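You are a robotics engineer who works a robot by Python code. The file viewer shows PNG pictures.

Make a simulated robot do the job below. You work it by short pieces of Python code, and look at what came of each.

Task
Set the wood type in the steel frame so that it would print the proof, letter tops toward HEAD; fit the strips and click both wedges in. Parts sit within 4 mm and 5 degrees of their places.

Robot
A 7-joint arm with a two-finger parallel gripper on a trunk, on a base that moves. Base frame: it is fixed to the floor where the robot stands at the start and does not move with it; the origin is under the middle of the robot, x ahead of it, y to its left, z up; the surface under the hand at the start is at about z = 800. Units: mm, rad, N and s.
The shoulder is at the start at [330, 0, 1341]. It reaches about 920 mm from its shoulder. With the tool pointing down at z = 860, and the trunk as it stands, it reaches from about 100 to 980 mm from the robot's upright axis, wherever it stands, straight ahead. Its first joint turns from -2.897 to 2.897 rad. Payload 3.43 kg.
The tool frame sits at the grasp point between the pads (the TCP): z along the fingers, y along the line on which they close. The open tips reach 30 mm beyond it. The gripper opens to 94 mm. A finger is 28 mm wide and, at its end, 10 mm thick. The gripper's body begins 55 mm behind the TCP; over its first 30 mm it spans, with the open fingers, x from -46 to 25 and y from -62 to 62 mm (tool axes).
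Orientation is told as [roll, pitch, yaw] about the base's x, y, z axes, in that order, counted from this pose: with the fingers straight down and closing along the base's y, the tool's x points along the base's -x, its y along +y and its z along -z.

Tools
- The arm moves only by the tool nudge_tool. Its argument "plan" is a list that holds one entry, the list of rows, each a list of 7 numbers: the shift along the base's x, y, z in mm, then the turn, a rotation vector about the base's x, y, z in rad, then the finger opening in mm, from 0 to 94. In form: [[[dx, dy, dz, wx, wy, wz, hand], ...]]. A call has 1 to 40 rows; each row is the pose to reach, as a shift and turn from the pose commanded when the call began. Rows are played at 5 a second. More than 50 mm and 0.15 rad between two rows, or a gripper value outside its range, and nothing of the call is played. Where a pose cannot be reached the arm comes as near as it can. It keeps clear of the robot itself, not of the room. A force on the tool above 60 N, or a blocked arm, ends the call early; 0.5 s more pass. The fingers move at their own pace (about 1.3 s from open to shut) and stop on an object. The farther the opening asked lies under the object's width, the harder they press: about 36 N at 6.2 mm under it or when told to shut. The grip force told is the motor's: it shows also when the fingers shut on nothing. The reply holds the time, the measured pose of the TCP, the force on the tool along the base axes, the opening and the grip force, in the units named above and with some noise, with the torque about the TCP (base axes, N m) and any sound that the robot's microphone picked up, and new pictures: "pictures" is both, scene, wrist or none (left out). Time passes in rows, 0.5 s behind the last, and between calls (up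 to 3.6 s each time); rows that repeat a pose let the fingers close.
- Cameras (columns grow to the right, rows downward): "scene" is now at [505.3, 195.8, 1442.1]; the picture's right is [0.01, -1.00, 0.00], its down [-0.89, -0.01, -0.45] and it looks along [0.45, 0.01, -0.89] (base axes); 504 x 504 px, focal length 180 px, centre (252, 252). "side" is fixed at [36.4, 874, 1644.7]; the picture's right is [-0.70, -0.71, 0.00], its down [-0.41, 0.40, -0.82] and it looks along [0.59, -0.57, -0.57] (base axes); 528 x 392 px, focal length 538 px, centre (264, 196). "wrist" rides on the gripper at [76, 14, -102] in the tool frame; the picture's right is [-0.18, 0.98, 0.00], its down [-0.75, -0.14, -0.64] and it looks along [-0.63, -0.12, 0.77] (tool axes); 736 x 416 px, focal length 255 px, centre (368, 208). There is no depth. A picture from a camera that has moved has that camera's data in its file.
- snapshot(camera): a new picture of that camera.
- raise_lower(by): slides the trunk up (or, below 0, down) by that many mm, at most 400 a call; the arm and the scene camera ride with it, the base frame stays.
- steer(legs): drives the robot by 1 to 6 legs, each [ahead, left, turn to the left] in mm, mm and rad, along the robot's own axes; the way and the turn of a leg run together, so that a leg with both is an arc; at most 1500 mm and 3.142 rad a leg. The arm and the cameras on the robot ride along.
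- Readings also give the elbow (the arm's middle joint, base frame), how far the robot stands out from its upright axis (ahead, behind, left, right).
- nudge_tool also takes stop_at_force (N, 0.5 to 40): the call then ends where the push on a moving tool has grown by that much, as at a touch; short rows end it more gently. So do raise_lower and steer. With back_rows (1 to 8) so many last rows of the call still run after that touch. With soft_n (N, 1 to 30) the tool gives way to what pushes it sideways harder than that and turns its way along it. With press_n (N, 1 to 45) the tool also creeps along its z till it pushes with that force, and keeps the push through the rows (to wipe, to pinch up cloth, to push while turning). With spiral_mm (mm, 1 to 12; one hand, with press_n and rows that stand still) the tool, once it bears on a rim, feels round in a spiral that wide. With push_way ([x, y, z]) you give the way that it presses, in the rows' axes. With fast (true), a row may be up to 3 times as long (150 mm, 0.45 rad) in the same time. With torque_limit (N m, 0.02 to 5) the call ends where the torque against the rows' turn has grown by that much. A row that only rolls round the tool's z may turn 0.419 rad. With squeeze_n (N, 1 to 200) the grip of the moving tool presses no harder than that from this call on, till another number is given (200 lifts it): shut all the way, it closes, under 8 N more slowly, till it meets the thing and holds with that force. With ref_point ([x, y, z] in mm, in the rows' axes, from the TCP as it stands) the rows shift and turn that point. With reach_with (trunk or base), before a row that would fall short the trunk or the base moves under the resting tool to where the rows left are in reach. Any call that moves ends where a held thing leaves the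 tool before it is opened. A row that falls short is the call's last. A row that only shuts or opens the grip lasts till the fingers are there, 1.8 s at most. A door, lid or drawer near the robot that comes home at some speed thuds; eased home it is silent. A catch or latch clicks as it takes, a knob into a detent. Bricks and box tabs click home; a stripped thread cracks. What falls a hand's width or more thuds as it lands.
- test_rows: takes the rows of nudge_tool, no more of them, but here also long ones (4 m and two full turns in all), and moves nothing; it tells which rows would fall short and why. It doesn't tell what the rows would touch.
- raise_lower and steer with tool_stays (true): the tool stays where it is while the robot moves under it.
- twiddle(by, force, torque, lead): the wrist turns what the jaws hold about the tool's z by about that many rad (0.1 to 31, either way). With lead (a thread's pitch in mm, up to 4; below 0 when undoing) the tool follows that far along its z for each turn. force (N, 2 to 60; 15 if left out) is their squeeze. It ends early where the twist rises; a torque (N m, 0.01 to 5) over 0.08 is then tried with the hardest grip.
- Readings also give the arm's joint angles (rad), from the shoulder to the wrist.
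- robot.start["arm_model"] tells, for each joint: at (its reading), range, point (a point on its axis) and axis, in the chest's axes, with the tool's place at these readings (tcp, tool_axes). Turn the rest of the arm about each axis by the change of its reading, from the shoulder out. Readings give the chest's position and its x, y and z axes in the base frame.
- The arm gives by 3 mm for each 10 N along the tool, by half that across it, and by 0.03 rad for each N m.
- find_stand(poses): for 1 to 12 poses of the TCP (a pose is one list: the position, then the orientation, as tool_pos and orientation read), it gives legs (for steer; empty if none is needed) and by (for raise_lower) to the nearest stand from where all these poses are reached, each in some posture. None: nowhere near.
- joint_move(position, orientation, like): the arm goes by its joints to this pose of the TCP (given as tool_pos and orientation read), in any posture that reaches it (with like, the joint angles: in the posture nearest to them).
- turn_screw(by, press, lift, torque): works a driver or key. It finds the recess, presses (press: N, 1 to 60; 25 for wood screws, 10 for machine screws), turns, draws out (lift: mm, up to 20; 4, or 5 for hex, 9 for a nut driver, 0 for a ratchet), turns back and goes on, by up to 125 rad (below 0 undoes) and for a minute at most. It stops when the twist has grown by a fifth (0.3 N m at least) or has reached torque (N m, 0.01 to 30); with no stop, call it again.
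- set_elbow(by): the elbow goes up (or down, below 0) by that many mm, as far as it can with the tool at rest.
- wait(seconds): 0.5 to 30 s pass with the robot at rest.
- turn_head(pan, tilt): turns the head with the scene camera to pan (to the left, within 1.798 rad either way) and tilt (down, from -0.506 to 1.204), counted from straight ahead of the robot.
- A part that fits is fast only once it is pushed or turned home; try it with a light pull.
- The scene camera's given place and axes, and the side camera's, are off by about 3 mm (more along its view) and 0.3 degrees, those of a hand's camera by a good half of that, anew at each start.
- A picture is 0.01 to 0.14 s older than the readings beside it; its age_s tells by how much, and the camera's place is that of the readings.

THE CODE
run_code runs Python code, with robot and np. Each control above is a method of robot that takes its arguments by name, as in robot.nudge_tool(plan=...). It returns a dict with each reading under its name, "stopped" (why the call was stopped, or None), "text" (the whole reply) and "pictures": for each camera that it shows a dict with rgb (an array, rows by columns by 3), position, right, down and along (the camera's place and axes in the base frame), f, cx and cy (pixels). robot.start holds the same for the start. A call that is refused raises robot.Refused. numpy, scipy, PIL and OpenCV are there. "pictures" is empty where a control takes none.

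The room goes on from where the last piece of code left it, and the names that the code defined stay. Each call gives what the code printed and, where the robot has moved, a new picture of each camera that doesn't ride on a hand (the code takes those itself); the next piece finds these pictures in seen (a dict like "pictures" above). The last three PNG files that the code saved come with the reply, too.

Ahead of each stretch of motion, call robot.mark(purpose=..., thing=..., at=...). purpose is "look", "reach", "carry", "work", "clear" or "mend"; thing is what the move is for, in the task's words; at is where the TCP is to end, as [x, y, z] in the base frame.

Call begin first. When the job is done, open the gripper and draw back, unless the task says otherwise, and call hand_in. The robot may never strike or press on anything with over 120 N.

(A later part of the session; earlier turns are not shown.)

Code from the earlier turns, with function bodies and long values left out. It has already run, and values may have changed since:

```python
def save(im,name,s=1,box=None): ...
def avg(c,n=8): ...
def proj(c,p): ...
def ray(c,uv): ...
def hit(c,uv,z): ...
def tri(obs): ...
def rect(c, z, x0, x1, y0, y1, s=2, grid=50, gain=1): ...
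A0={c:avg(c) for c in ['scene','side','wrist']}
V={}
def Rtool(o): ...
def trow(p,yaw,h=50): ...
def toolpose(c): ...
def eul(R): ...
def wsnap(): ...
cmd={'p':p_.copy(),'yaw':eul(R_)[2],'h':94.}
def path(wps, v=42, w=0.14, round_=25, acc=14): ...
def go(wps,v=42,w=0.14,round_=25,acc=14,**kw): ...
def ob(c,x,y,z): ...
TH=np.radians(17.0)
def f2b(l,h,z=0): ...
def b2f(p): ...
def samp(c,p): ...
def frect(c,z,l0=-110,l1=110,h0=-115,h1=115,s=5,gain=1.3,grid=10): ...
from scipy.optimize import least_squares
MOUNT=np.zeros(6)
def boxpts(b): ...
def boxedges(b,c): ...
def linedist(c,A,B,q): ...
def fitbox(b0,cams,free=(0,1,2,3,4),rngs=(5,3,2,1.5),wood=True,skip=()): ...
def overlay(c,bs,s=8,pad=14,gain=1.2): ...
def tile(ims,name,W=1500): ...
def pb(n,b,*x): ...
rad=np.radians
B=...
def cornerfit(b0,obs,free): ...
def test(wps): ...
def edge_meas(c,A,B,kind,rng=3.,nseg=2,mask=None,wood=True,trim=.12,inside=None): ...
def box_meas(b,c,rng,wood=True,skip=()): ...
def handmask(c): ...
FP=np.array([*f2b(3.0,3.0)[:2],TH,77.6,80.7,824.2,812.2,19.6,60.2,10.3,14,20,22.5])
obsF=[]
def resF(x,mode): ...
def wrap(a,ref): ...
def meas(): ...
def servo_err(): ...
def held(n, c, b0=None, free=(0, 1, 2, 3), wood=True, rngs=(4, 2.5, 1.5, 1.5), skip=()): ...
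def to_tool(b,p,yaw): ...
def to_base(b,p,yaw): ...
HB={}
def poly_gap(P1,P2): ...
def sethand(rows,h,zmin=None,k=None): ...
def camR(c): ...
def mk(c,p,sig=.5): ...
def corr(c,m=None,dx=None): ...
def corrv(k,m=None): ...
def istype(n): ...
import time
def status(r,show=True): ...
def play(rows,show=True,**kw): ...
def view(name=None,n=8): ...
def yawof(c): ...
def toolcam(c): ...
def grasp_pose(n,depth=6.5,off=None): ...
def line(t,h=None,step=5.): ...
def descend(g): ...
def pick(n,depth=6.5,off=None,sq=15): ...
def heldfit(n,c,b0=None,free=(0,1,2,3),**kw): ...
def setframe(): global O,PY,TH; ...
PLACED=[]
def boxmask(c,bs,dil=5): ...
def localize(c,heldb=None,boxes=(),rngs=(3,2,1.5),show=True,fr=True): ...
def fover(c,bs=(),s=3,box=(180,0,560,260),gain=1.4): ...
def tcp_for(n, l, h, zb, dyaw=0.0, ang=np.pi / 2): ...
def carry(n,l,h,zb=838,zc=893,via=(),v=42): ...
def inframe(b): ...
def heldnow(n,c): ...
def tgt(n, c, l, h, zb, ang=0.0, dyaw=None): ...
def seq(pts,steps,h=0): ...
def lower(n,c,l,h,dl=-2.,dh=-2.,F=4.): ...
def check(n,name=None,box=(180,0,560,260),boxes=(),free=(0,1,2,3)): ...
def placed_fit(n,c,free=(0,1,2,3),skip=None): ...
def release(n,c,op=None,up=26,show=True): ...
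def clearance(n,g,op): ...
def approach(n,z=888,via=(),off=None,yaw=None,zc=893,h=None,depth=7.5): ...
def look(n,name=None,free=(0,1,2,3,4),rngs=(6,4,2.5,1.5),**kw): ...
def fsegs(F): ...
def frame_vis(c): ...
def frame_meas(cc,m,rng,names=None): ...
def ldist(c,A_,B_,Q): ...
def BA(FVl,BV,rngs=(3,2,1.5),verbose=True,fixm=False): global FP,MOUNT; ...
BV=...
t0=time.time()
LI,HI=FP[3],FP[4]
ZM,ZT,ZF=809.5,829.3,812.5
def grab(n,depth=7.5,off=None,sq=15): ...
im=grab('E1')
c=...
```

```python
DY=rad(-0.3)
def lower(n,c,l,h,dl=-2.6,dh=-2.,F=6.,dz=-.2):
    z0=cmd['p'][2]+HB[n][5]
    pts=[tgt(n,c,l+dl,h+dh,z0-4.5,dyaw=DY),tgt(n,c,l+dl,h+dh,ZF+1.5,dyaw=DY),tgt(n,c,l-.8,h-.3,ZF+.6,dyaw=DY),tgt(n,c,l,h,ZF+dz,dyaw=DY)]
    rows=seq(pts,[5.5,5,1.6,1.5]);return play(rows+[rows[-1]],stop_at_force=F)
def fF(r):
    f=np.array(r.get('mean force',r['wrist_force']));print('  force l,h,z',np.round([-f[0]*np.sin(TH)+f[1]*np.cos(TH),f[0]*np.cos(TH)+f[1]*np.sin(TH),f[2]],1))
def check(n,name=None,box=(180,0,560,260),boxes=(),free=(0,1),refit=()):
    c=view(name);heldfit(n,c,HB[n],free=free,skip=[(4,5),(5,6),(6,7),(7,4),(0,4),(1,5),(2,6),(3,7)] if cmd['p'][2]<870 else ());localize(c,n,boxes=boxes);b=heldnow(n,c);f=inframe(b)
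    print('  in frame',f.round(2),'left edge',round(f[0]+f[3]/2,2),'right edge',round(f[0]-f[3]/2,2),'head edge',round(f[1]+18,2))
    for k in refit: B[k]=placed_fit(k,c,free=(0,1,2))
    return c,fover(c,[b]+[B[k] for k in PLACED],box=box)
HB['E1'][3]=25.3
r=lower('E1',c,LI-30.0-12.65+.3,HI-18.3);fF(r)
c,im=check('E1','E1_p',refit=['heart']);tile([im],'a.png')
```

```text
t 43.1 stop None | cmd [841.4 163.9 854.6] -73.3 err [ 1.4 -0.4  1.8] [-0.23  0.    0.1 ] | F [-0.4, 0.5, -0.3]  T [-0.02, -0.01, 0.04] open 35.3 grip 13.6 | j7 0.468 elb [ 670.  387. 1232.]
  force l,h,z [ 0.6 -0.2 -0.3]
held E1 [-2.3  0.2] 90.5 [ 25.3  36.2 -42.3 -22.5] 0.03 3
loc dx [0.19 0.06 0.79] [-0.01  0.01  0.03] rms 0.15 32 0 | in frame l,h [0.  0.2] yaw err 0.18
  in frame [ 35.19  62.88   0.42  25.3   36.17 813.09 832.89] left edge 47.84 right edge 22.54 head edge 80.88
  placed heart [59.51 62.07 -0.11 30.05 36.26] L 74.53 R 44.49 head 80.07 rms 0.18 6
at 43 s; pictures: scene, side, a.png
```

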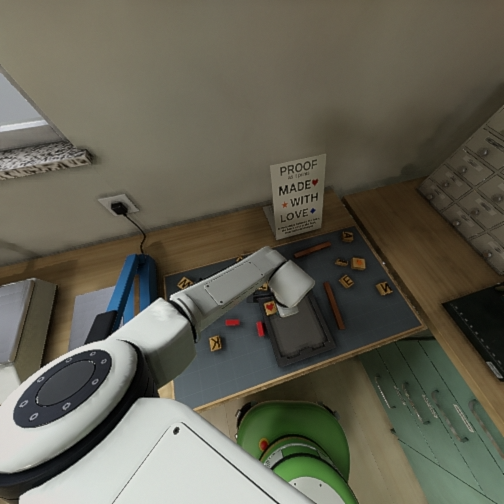

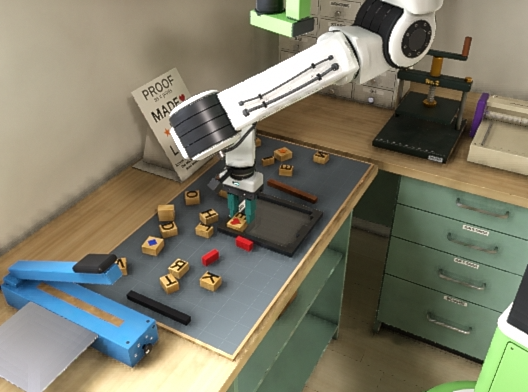

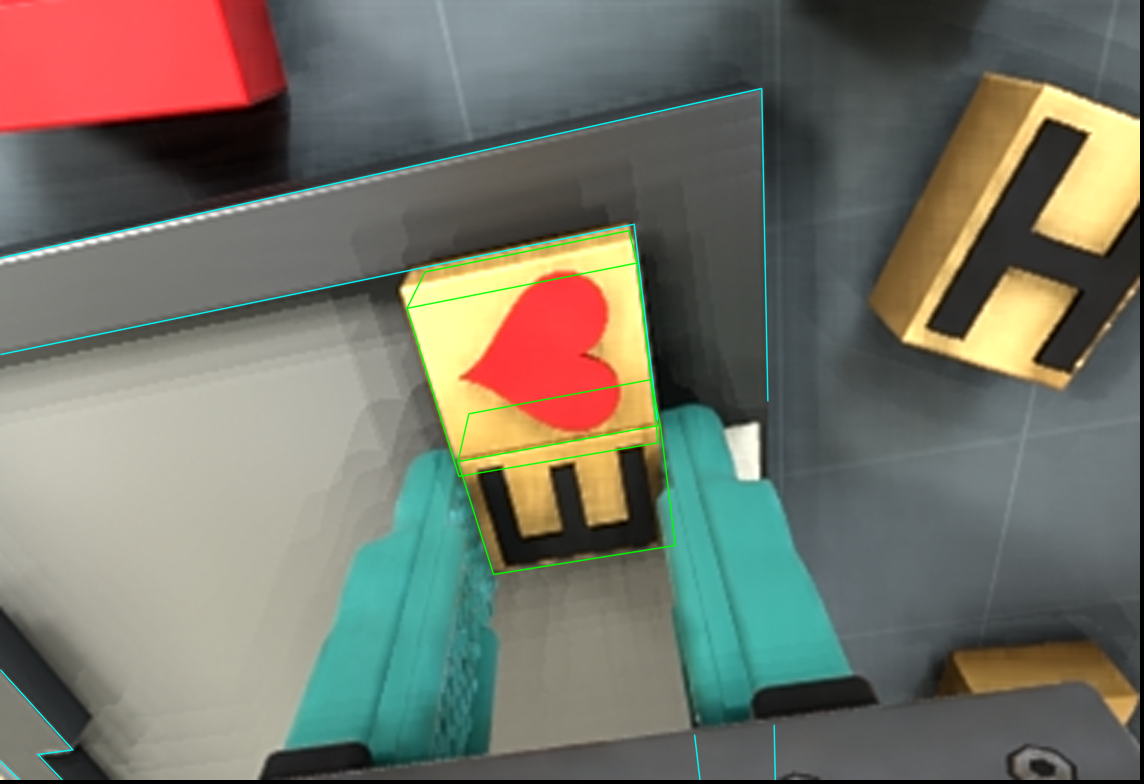

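```python
LOW=[(4,5),(5,6),(6,7),(7,4),(0,4),(1,5),(2,6),(3,7)]
B['heart'][:3]=[*f2b(LI-15.0,62.0)[:2],TH]
c=release('E1',V['E1_p']);B['E1']=placed_fit('E1',c,free=(0,1,2),skip=LOW+[(3,0)]);B['heart']=placed_fit('heart',c,free=(0,1,2),skip=LOW+[(1,2)])
im=fover(c,[B[k] for k in PLACED],s=4,box=(260,40,480,200))
r=approach('D');c,im2=look('D');tile([im,im2],'a.png')
```

```text
t 44.9 stop None | cmd [841.4 163.9 880.6] -73.3 err [ 0.9 -1.2  1.5] [-0.11  0.   -0.25] | F [0.2, -0.3, 0.2]  T [-0.06, -0.03, -0.02] open 45.3 grip 0.1 | j7 0.463 elb [ 670.  395. 1248.]
loc dx [ 0.6  -0.46  1.36] [-0.02  0.    0.02] rms 0.18 37 0 | in frame l,h [-0.62  0.43] yaw err -0.3
  placed E1 [34.89 62.97 -0.31 25.3  36.17] L 47.54 R 22.24 head 80.97 rms 0.14 6
  placed heart [62.84 62.16 -0.11 30.05 36.26] L 77.87 R 47.82 head 80.16 rms 0.09 6
t 47.3 stop None | cmd [939.5 320.1 888. ] -19.8 err [-1.6  0.4  0.4] [0.   0.11 0.08] | F [-0.5, -0.1, -0.1]  T [-0.02, 0.06, -0.01] open 45.3 grip 0.0 | j7 0.18 elb [ 655.  399. 1236.]
D [939.  319.7] 69.6 [ 29.6  36.2 809.5 829.3] 0.09 12
   shift [-0.1 -0.5] -0.6
   finger room {}
at 47 s; pictures: scene, side, a.png
```

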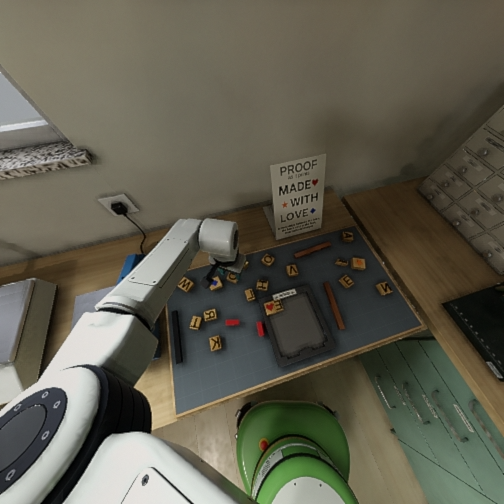

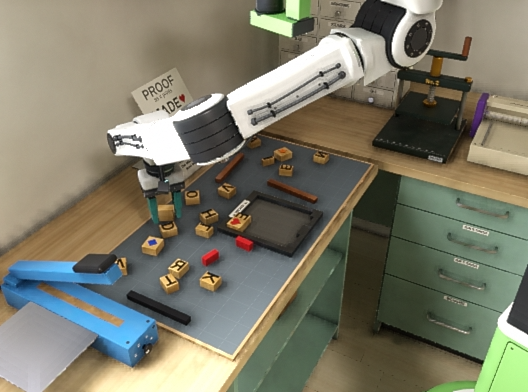

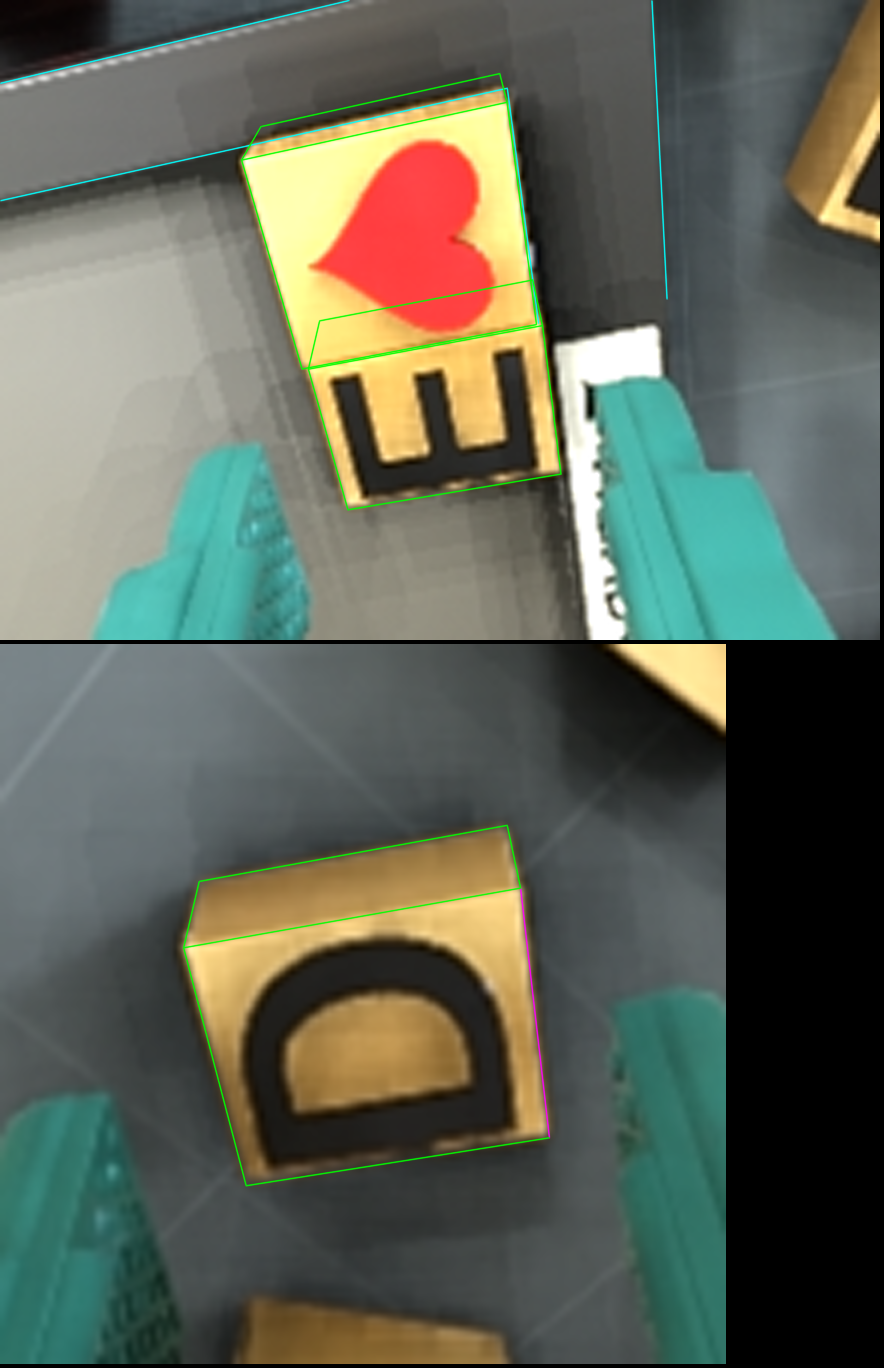

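```python
def redge(n):
    f=inframe(B[n]);return f[0]-f[3]/2
def refit_row(names,c):
    for i,k in enumerate(names):
        sk=LOW+([(3,0)] if i>0 else [])+([(1,2)] if i<len(names)-1 else [])
        B[k]=placed_fit(k,c,free=(0,1,2),skip=sk)
B['D'][3]=29.1
im=grab('D',off=-.6)
if im is not None:
    r=carry('D',redge('E1')-HB['D'][3]/2-2.5,HI-18-2.5,zb=839)
    c,im2=check('D','D_h',free=(0,1,2,3));B['E1']=placed_fit('E1',c,free=(0,1,2),skip=LOW+[(3,0)]);tile([im,im2],'a.png')
```

```text
t 49.2 stop None | cmd [939.6 319.5 851.8] -20.4 err [-1.1  0.6  0.2] [-0.11  0.23  0.08] | F [-0.8, 0.0, 0.4]  T [0.02, 0.02, 0.02] open 45.3 grip 0.0 | j7 0.215 elb [ 658.  387. 1214.]
t 50.5 stop None | cmd [939.6 319.5 851.8] -20.4 err [-0.7  1.   0.4] [-0.11  0.23  0.08] | F [-0.8, 0.5, -0.6] [0.03, 0.03, -0.14] T [-0.03, 0.01, -0.03] open 35.0 grip 13.0 | j7 0.218 elb [ 658.  387. 1214.]
held D [-1.1  0.2] 90.2 [ 29.4  36.2 -42.3 -22.5] 0.19 8
t 52.9 stop None | cmd [847.7 135.4 881.3] -73.1 err [-1.3 -0.4 -0.1] [-0.11 -0.06  0.12] | F [-0.7, -0.1, -0.6]  T [0.0, -0.02, 0.0] open 34.9 grip 13.0 | j7 0.37 elb [ 690.  381. 1242.]
held D [-1.2  0.3] 90.4 [ 29.5  36.2 -42.3 -22.5] 0.14 6
loc dx [ 0.35 -0.31  1.31] [-0.02 -0.01 -0.02] rms 0.2 46 0 | in frame l,h [-0.4   0.24] yaw err -0.03
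  in frame [  4.7   60.69   0.37  29.45  36.25 840.31 860.11] left edge 19.42 right edge -10.03 head edge 78.69
  placed E1 [34.97 63.09 -0.44 25.3  36.17] L 47.62 R 22.32 head 81.09 rms 0.14 6
at 53 s; pictures: scene, side, a.png
```

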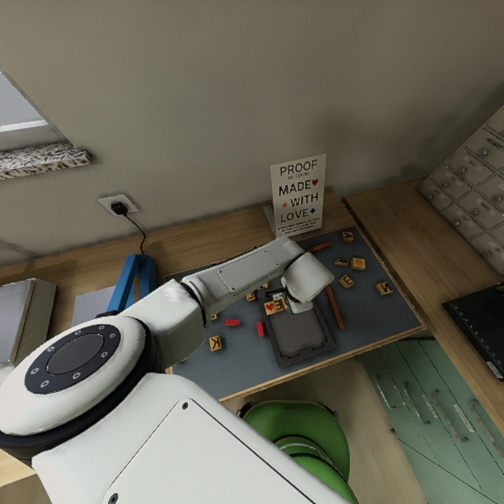

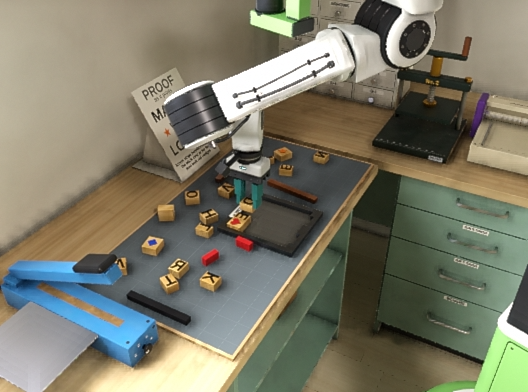

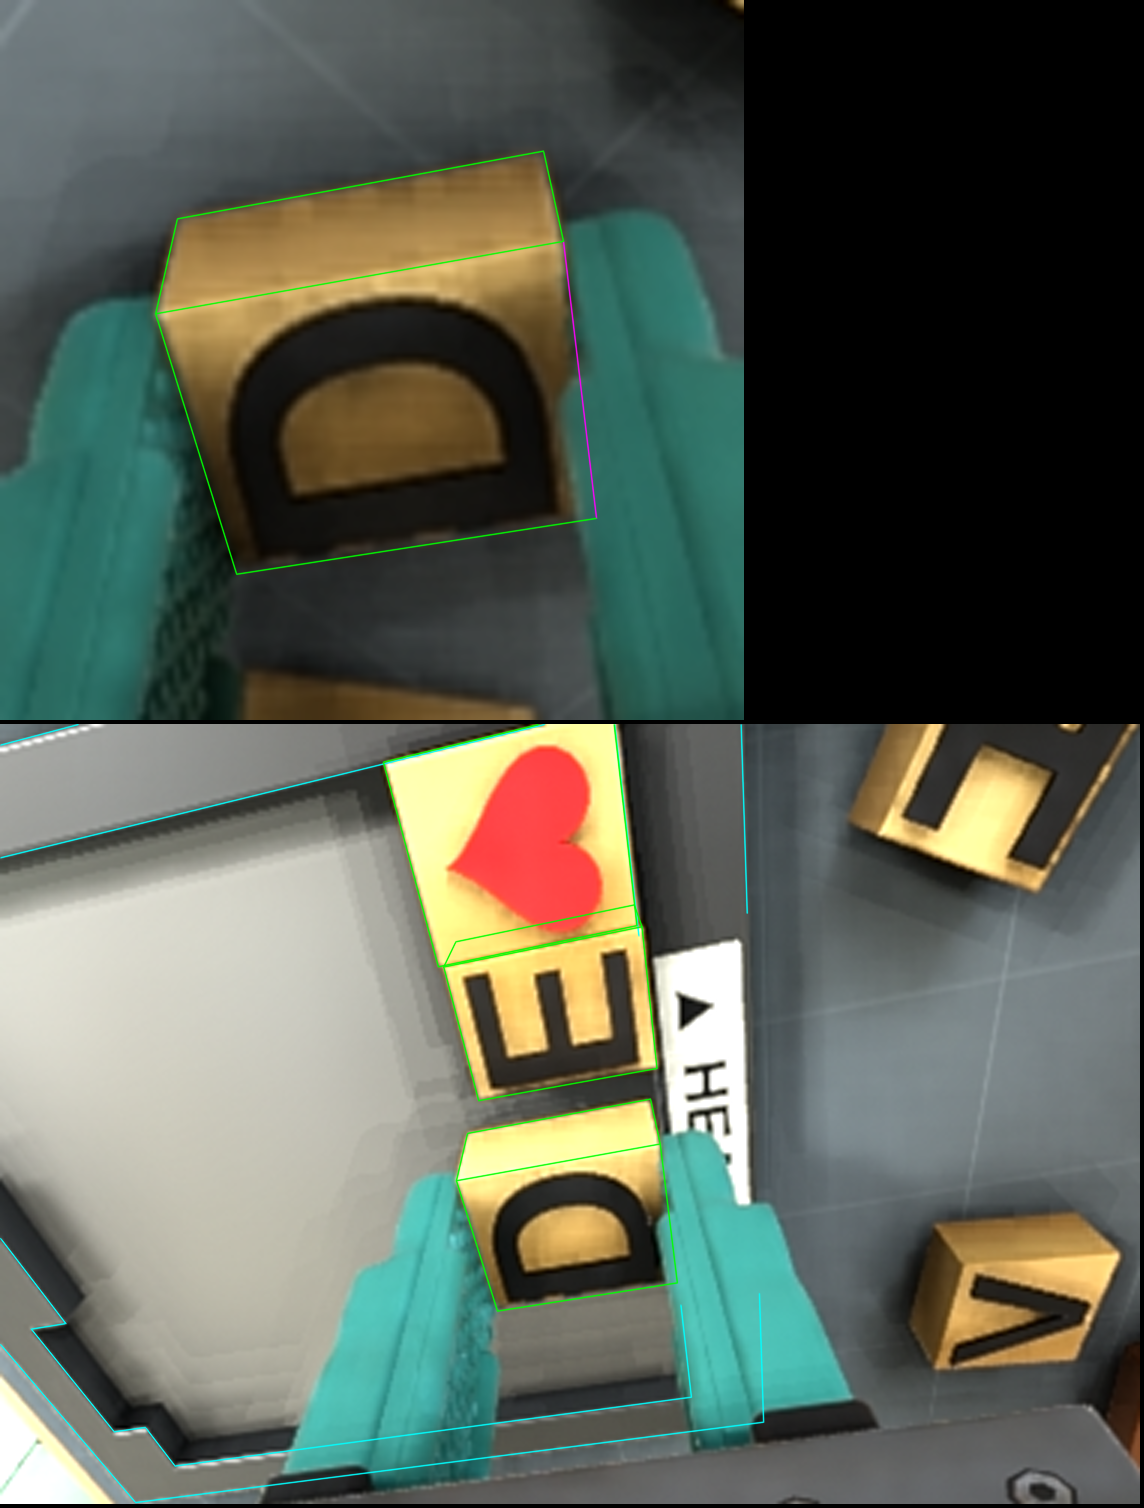

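```python
r=lower('D',c,redge('E1')-HB['D'][3]/2+.7,HI-18.4,dl=-2.9,dz=-.8);fF(r)
c,im=check('D','D_p');tile([im],'a.png')
```

```text
t 55.3 stop None | cmd [848.3 139.4 854. ] -73.3 err [-0.3  0.6  1.8] [-0.06  0.   -0.02] | F [-0.1, -0.4, 0.6]  T [0.0, 0.0, 0.03] open 34.9 grip 13.0 | j7 0.405 elb [ 690.  380. 1226.]
  force l,h,z [-0.4 -0.2  0.6]
held D [-2.4  0.3] 90.4 [ 29.5  36.2 -42.3 -22.5] 0.01 2
loc dx [ 0.2  -0.17  1.39] [-0.01  0.   -0.02] rms 0.23 29 0 | in frame l,h [-0.22  0.14] yaw err -0.15
  in frame [  9.7   62.35  -0.01  29.45  36.25 813.09 832.89] left edge 24.43 right edge -5.02 head edge 80.35
at 55 s; pictures: scene, side, a.png
```

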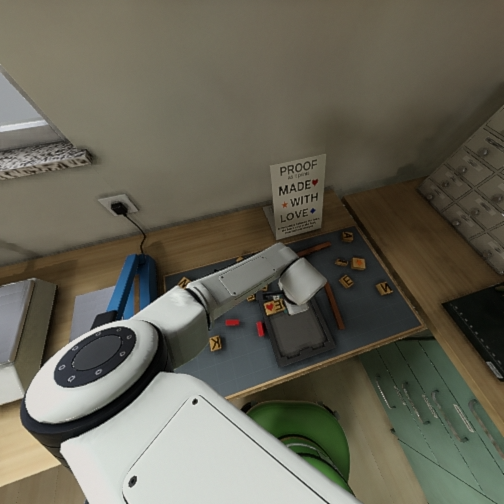

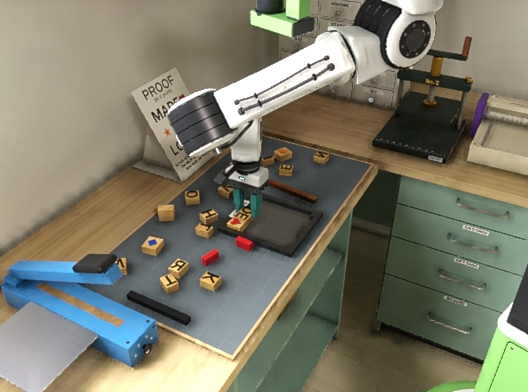

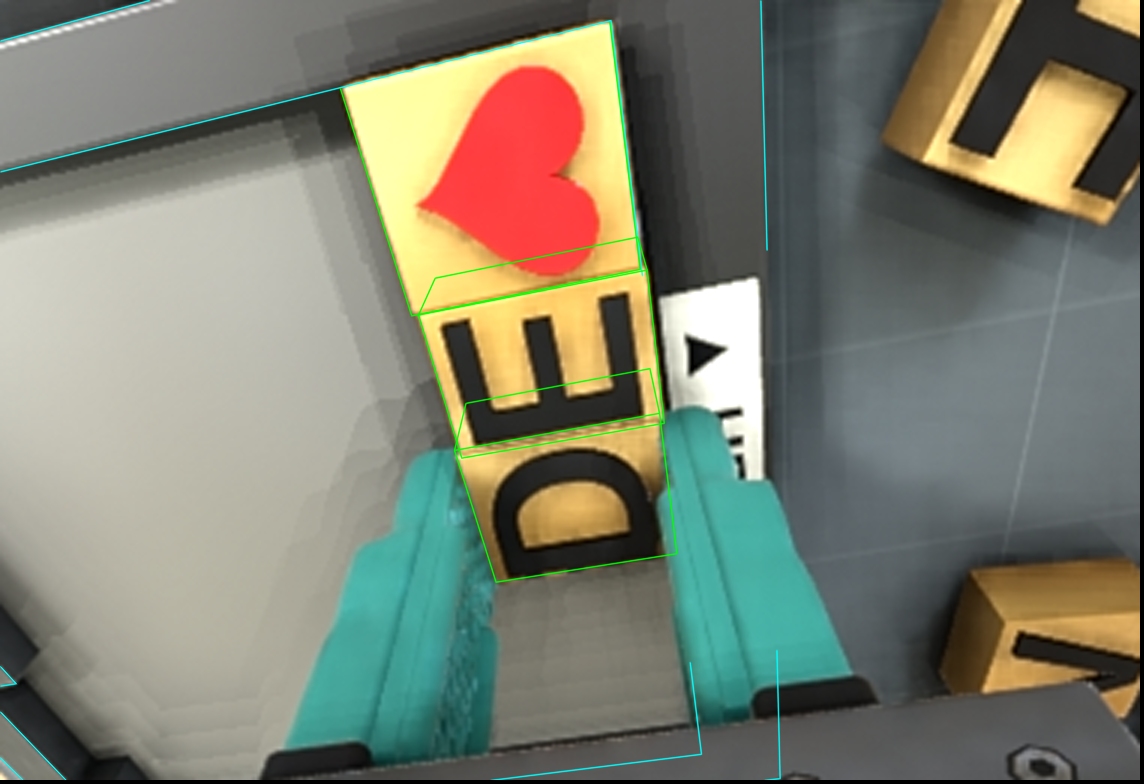

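```python
HB['D'][0]=-1.2
c=corrv('heart');print('wall',hit(c,np.array([[650,311],[720,312],[10,310]]),800).round())
print('card bottom',hit(c,np.array([[75,240],[259,233]]),803).round())
c=corrv('v1');print('cabinet',hit(c,np.array([[68,194],[170,260]]),800).round())
S4=avg('scene',4)
print('card top',tri([(S4,np.array([326,154.])),(A0['side'],np.array([100+303/4,60+32/4]))]),tri([(S4,np.array([270.5,166.])),(A0['side'],np.array([100+126/4,60+131/4]))]))
print('card bottom',tri([(S4,np.array([322,229.])),(A0['side'],np.array([100+480/4,60+363/4]))]),tri([(S4,np.array([276,240.])),(A0['side'],np.array([100+325/4,60+487/4]))]))
g=grasp_pose('A');print(g,np.degrees(g[3]))
print(test([(*cmd['p'][:2],890,cmd['yaw'],45),(g[0],g[1],890,g[3],45),(*g,45)]))
```

```text
wall [[1141.  713.  800.]
 [1118.  817.  800.]
 [1368. -211.  800.]]
card bottom [[1166.  -41.  803.]
 [1107.  153.  803.]]
cabinet [[ 962. -675.  800.]
 [1138. -626.  800.]]
card top (array([1300.93289145,    2.00791468, 1045.73459398]), [array([0.2, 0.7]), array([-0.7, -0.5])]) (array([1238.56629508,  193.36389422, 1046.88164295]), [array([0.1, 0.4]), array([-0.4, -0.3])])
card bottom (array([1167.22877124,  -44.66249889,  799.84527122]), [array([-0.4, -0.3]), array([0.7, 0.1])]) (array([1105.46867929,  154.22994829,  805.95202781]), [array([-0., -0.]), array([-0.,  0.])])
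[1110.55346485 -126.65291748  852.8          -3.24289658] -185.8042873692915
every row is in reach
at 55 s; pictures: scene, side
```

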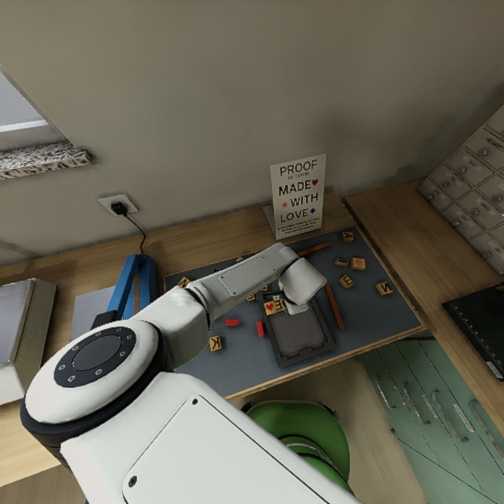

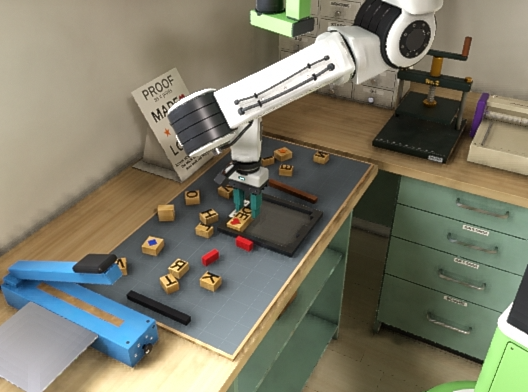

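```python
def check(n,name=None,box=(180,0,560,260),boxes=(),free=(0,1,2,3),fit=True):
    c=view(name)
    if fit: heldfit(n,c,HB[n],free=free)
    localize(c,n,boxes=boxes);b=heldnow(n,c);f=inframe(b)
    print('  in frame',f.round(2),'left edge',round(f[0]+f[3]/2,2),'right edge',round(f[0]-f[3]/2,2),'head edge',round(f[1]+18,2))
    return c,fover(c,[b]+[B[k] for k in PLACED],box=box)
c=release('D',V['D_p']);refit_row(['heart','E1','D'],c)
im=fover(c,[B[k] for k in PLACED],s=4,box=(260,0,480,200))
r=approach('A');c,im2=look('A');tile([im,im2],'a.png');save(np.clip(c['rgb']*1.2,0,255),'b.png',1.5)
```

```text
t 57.2 stop None | cmd [848.3 139.4 880. ] -73.3 err [-1.1  0.1  1.3] [-0.06  0.   -0.02] | F [0.3, 0.3, 0.5]  T [0.01, 0.02, 0.0] open 45.0 grip 0.1 | j7 0.394 elb [ 687.  384. 1240.]
loc dx [0.02 0.82 0.71] [-0.    0.   -0.05] rms 0.18 42 0 | in frame l,h [0.78 0.25] yaw err -0.04
  placed heart [62.84 62.29  0.21 30.05 36.26] L 77.87 R 47.82 head 80.29 rms 0.07 4
  placed E1 [34.97 63.13 -0.33 25.3  36.17] L 47.62 R 22.32 head 81.13 rms 0.18 4
  placed D [ 7.74 62.08 -0.13 29.45 36.25] L 22.47 R -6.98 head 80.08 rms 0.07 6
t 61.0 stop None | cmd [1110.6 -126.7  888. ] -185.8 err [-0.9  0.7  1.2] [ 0.   -0.06  0.04] | F [0.9, -0.7, 0.1]  T [0.03, 0.0, 0.0] open 45.0 grip 0.1 | j7 2.517 elb [ 902.   92. 1230.]
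A [1112.5 -127.4] -98.0 [ 32.   36.1 809.5 829.3] 0.07 12
   shift [ 1.9 -0.8] -2.1
   finger room {}
at 61 s; pictures: scene, side, a.png, b.png
```

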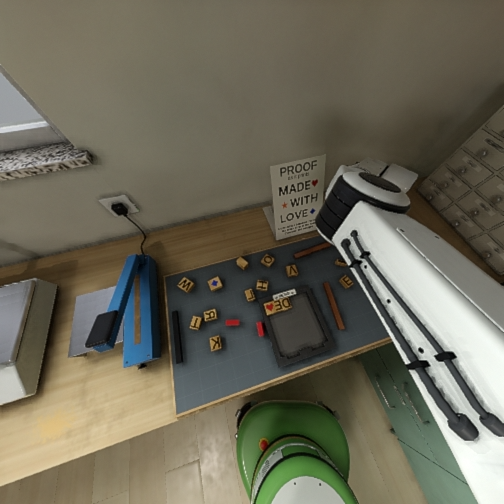

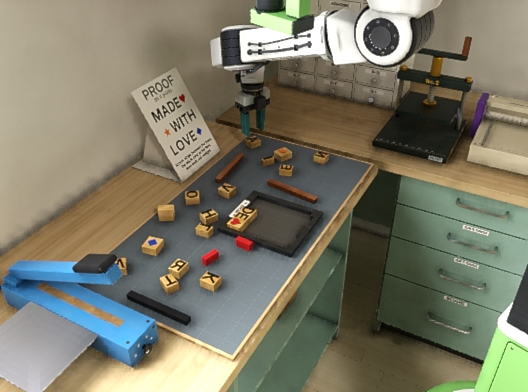

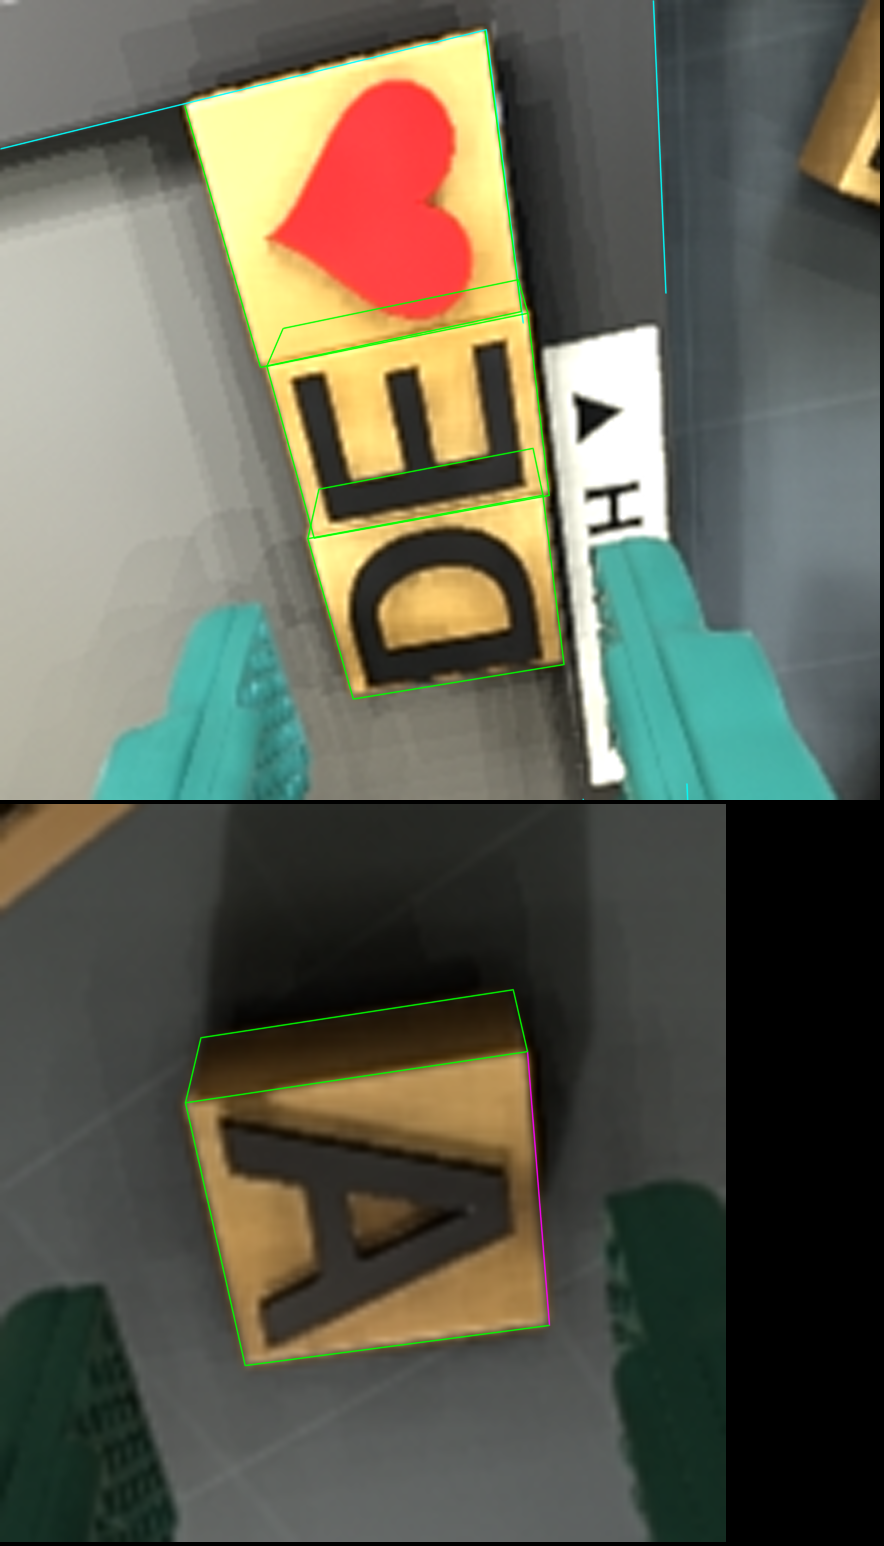

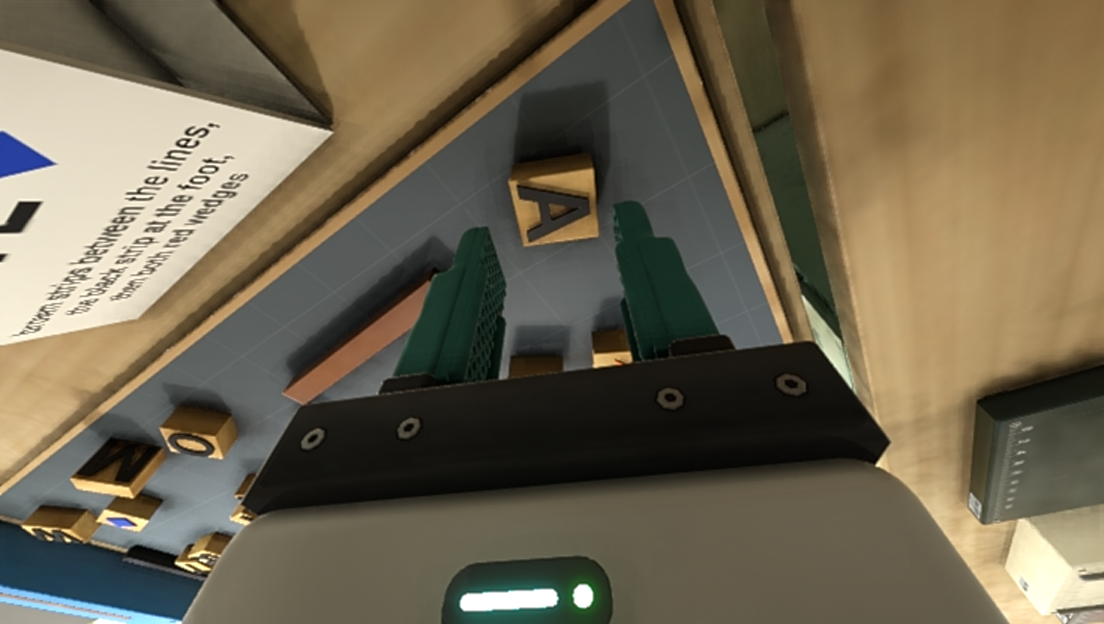

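```python
im=grab('A')
if im is not None:
    r=carry('A',redge('D')-HB['A'][3]/2-2.5,HI-18-2.5,zb=839)
    c,im2=check('A','A_h');refit_row(['heart','E1','D'],c);tile([im,im2],'a.png')
```

```text
t 63.2 stop None | cmd [1112.5 -127.4  851.8] -188.0 err [-0.7  0.2  1.2] [-0.11 -0.06  0.01] | F [0.5, 1.0, 0.2]  T [-0.01, -0.02, 0.01] open 45.0 grip 0.1 | j7 2.623 elb [ 894.   73. 1202.]
t 64.5 stop None | cmd [1112.5 -127.4  851.8] -188.0 err [-0.7 -0.3  1.6] [-0.11 -0.06  0.01] | F [-0.4, -0.1, 0.7] [0.02, -0.19, 0.11] T [-0.03, 0.0, -0.03] open 35.4 grip 12.5 | j7 2.621 elb [ 894.   73. 1202.]
held A [ 1.3 -0. ] 90.2 [ 31.8  36.1 -42.3 -22.5] 0.16 10
t 68.8 stop None | cmd [856.  108.7 881.3] -73.1 err [0.3 1.2 0.6] [ 0.06 -0.11 -0.23] | F [-0.4, 0.4, 0.2]  T [0.0, 0.01, 0.01] open 35.3 grip 13.4 | j7 0.298 elb [ 719.  372. 1237.]
held A [0.8 0.2] 90.2 [ 32.2  36.1 -42.3 -22.5] 0.1 8
loc dx [-0.4   0.33  0.04] [-0.01 -0.01 -0.04] rms 0.2 33 0 | in frame l,h [ 0.43 -0.29] yaw err -0.27
  in frame [-24.5   60.3   -0.1   32.2   36.1  839.04 858.84] left edge -8.4 right edge -40.6 head edge 78.3
  placed heart [62.84 62.29  0.21 30.05 36.26] L 77.87 R 47.82 head 80.29 rms 0.0 0
  placed E1 [34.97 62.9  -0.31 25.3  36.17] L 47.62 R 22.32 head 80.9 rms 0.08 4
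  placed D [ 8.09 61.77 -0.25 29.45 36.25] L 22.81 R -6.64 head 79.77 rms 0.09 6
at 69 s; pictures: scene, side, a.png
```

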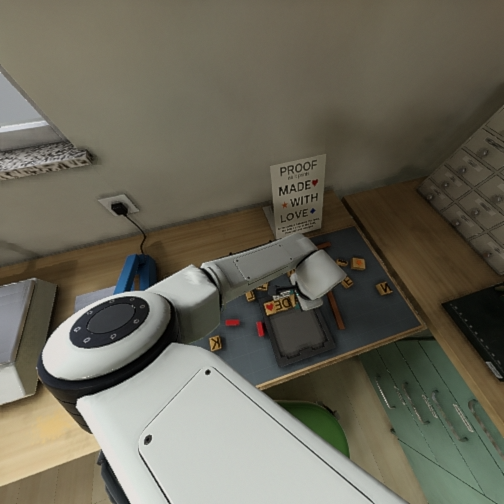

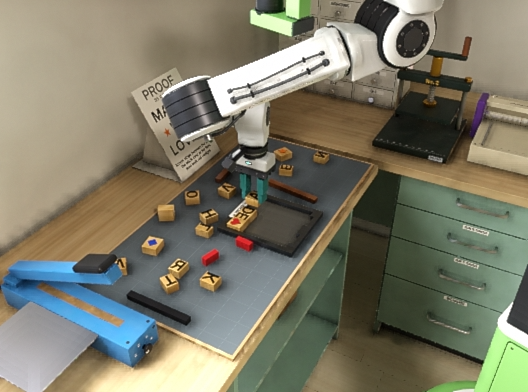

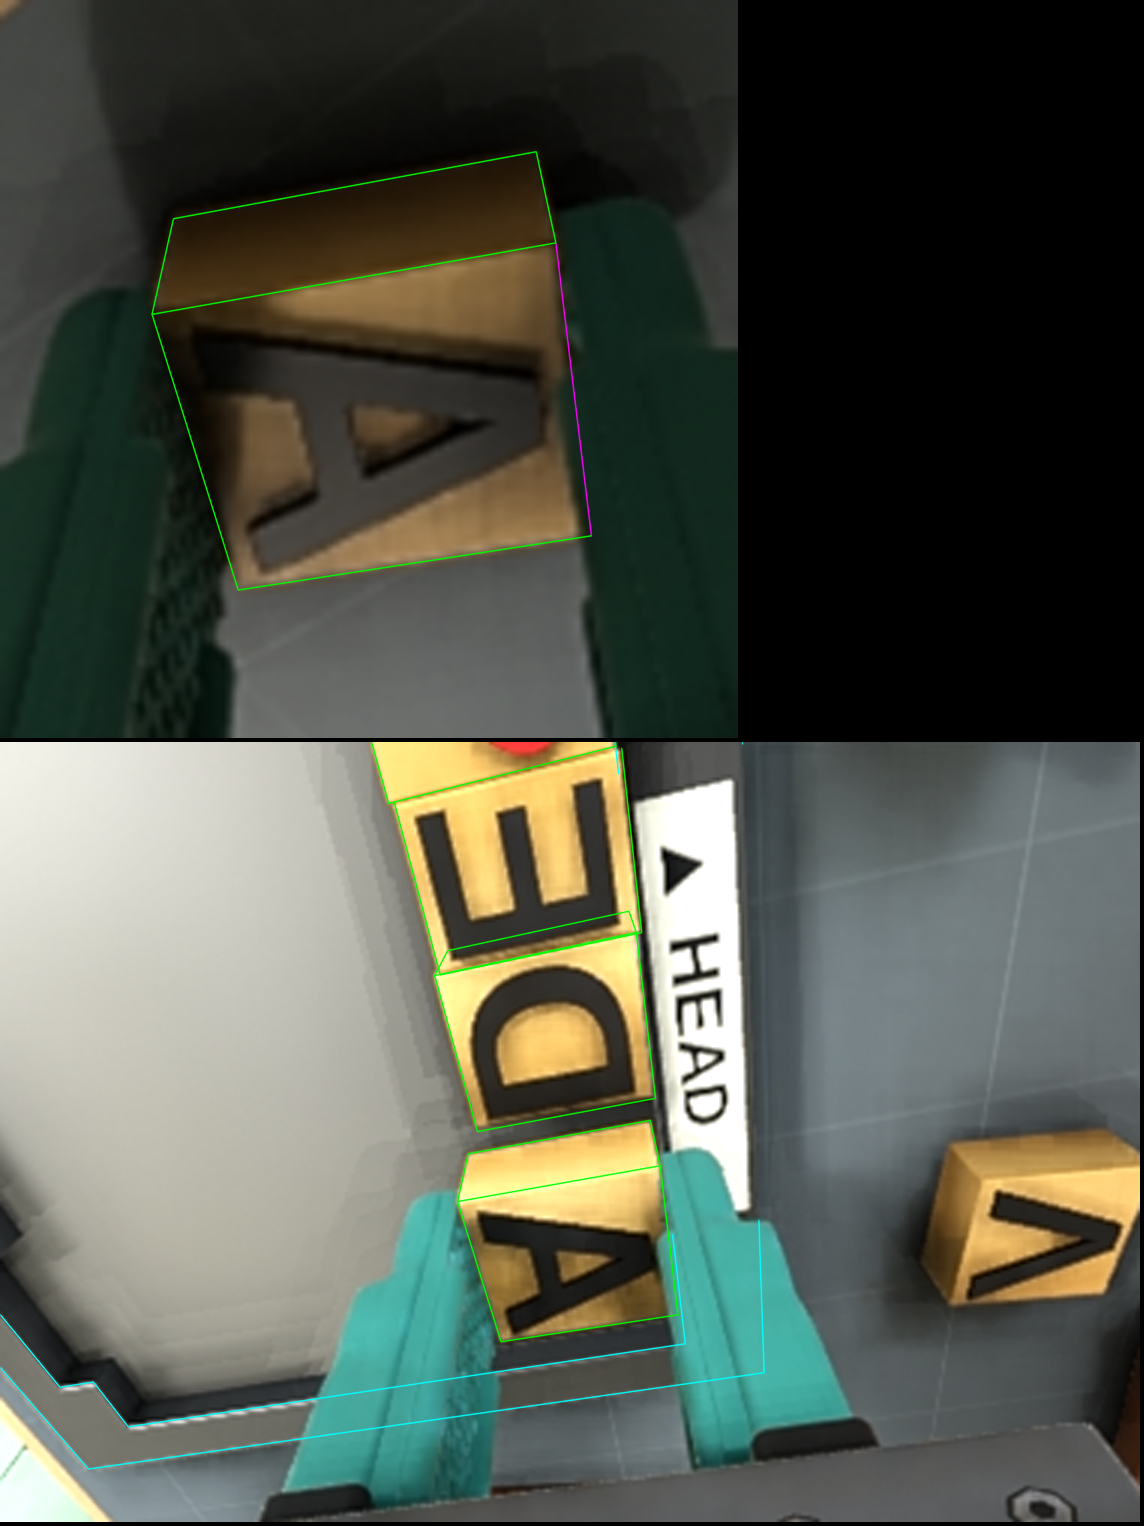

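```python
r=lower('A',c,-6.8-16.0+1.3,HI-18.2,dl=-3.6,dz=.5);fF(r)
c,im=check('A','A_p',fit=False);tile([im],'a.png')
```

```text
t 71.1 stop None | cmd [857.4 112.3 855.3] -73.1 err [-1.9 -1.2  1.7] [ 0.06 -0.11 -0.2 ] | F [0.8, -0.2, -0.6]  T [-0.04, -0.01, 0.02] open 35.3 grip 14.0 | j7 0.323 elb [ 717.  367. 1223.]
  force l,h,z [-0.4  0.7 -0.6]
loc dx [-0.69 -0.63  0.15] [-0.02  0.01 -0.  ] rms 0.17 29 0 | in frame l,h [-0.4  -0.84] yaw err -0.34
  in frame [-22.33  62.09  -0.19  32.2   36.1  813.15 832.95] left edge -6.23 right edge -38.43 head edge 80.09
at 71 s; pictures: scene, side, a.png
```

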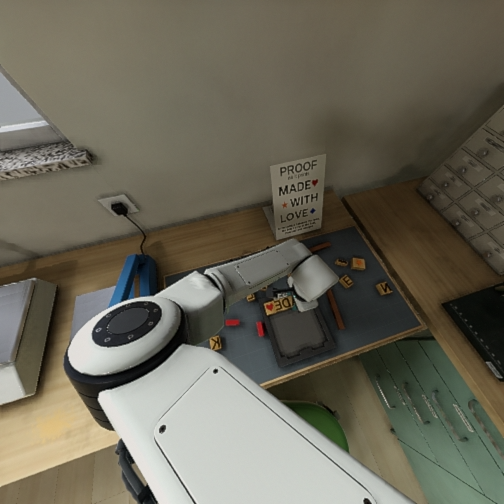

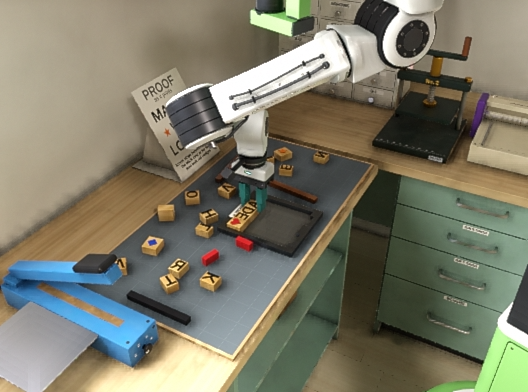

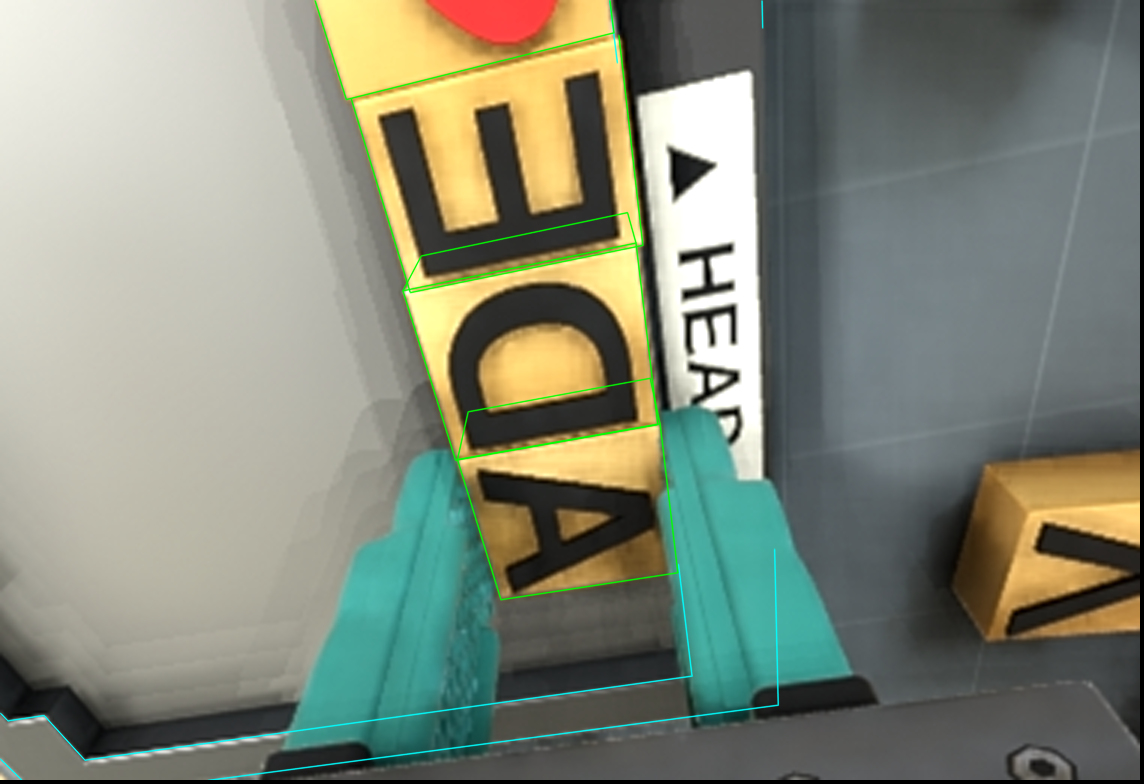

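```python
def nudge_f(dl=0,dh=0,dz=0,dyaw=0,n=2,hold=2,h=None,**kw):
    d=f2b(dl,dh)-f2b(0,0);d[2]=dz;a=np.r_[cmd['p'],cmd['yaw']];h=cmd['h'] if h is None else h
    rows=[[*(a+np.r_[d,dyaw]*(i+1)/n),h] for i in range(n)];rows+=[rows[-1]]*hold
    r=play(rows,**kw);fF(r);return r
robot.mark(purpose="work",thing="type A (close up the line)",at=[float(x) for x in cmd['p']+f2b(1.1,.4)-f2b(0,0)])
r=nudge_f(1.1,.4,hold=3)
c,im=check('A','A_p2',fit=False);tile([im],'a.png')
```

```text
t 72.2 stop None | cmd [857.5 113.4 855.3] -73.1 err [ 0.1 -1.6 -0.1] [ 0.06 -0.23 -0.2 ] | F [0.5, -2.4, 0.8] [0.85, -2.49, 0.82] T [-0.05, -0.03, 0.01] open 35.3 grip 12.7 | j7 0.328 elb [ 717.  367. 1223.]
  force l,h,z [-2.6  0.1  0.8]
loc dx [ 0.69 -0.23  1.04] [-0.03 -0.   -0.01] rms 0.14 28 0 | in frame l,h [-0.42  0.59] yaw err -0.27
  in frame [-21.25  63.93  -0.12  32.2   36.1  814.04 833.84] left edge -5.15 right edge -37.35 head edge 81.93
at 72 s; pictures: scene, side, a.png
```

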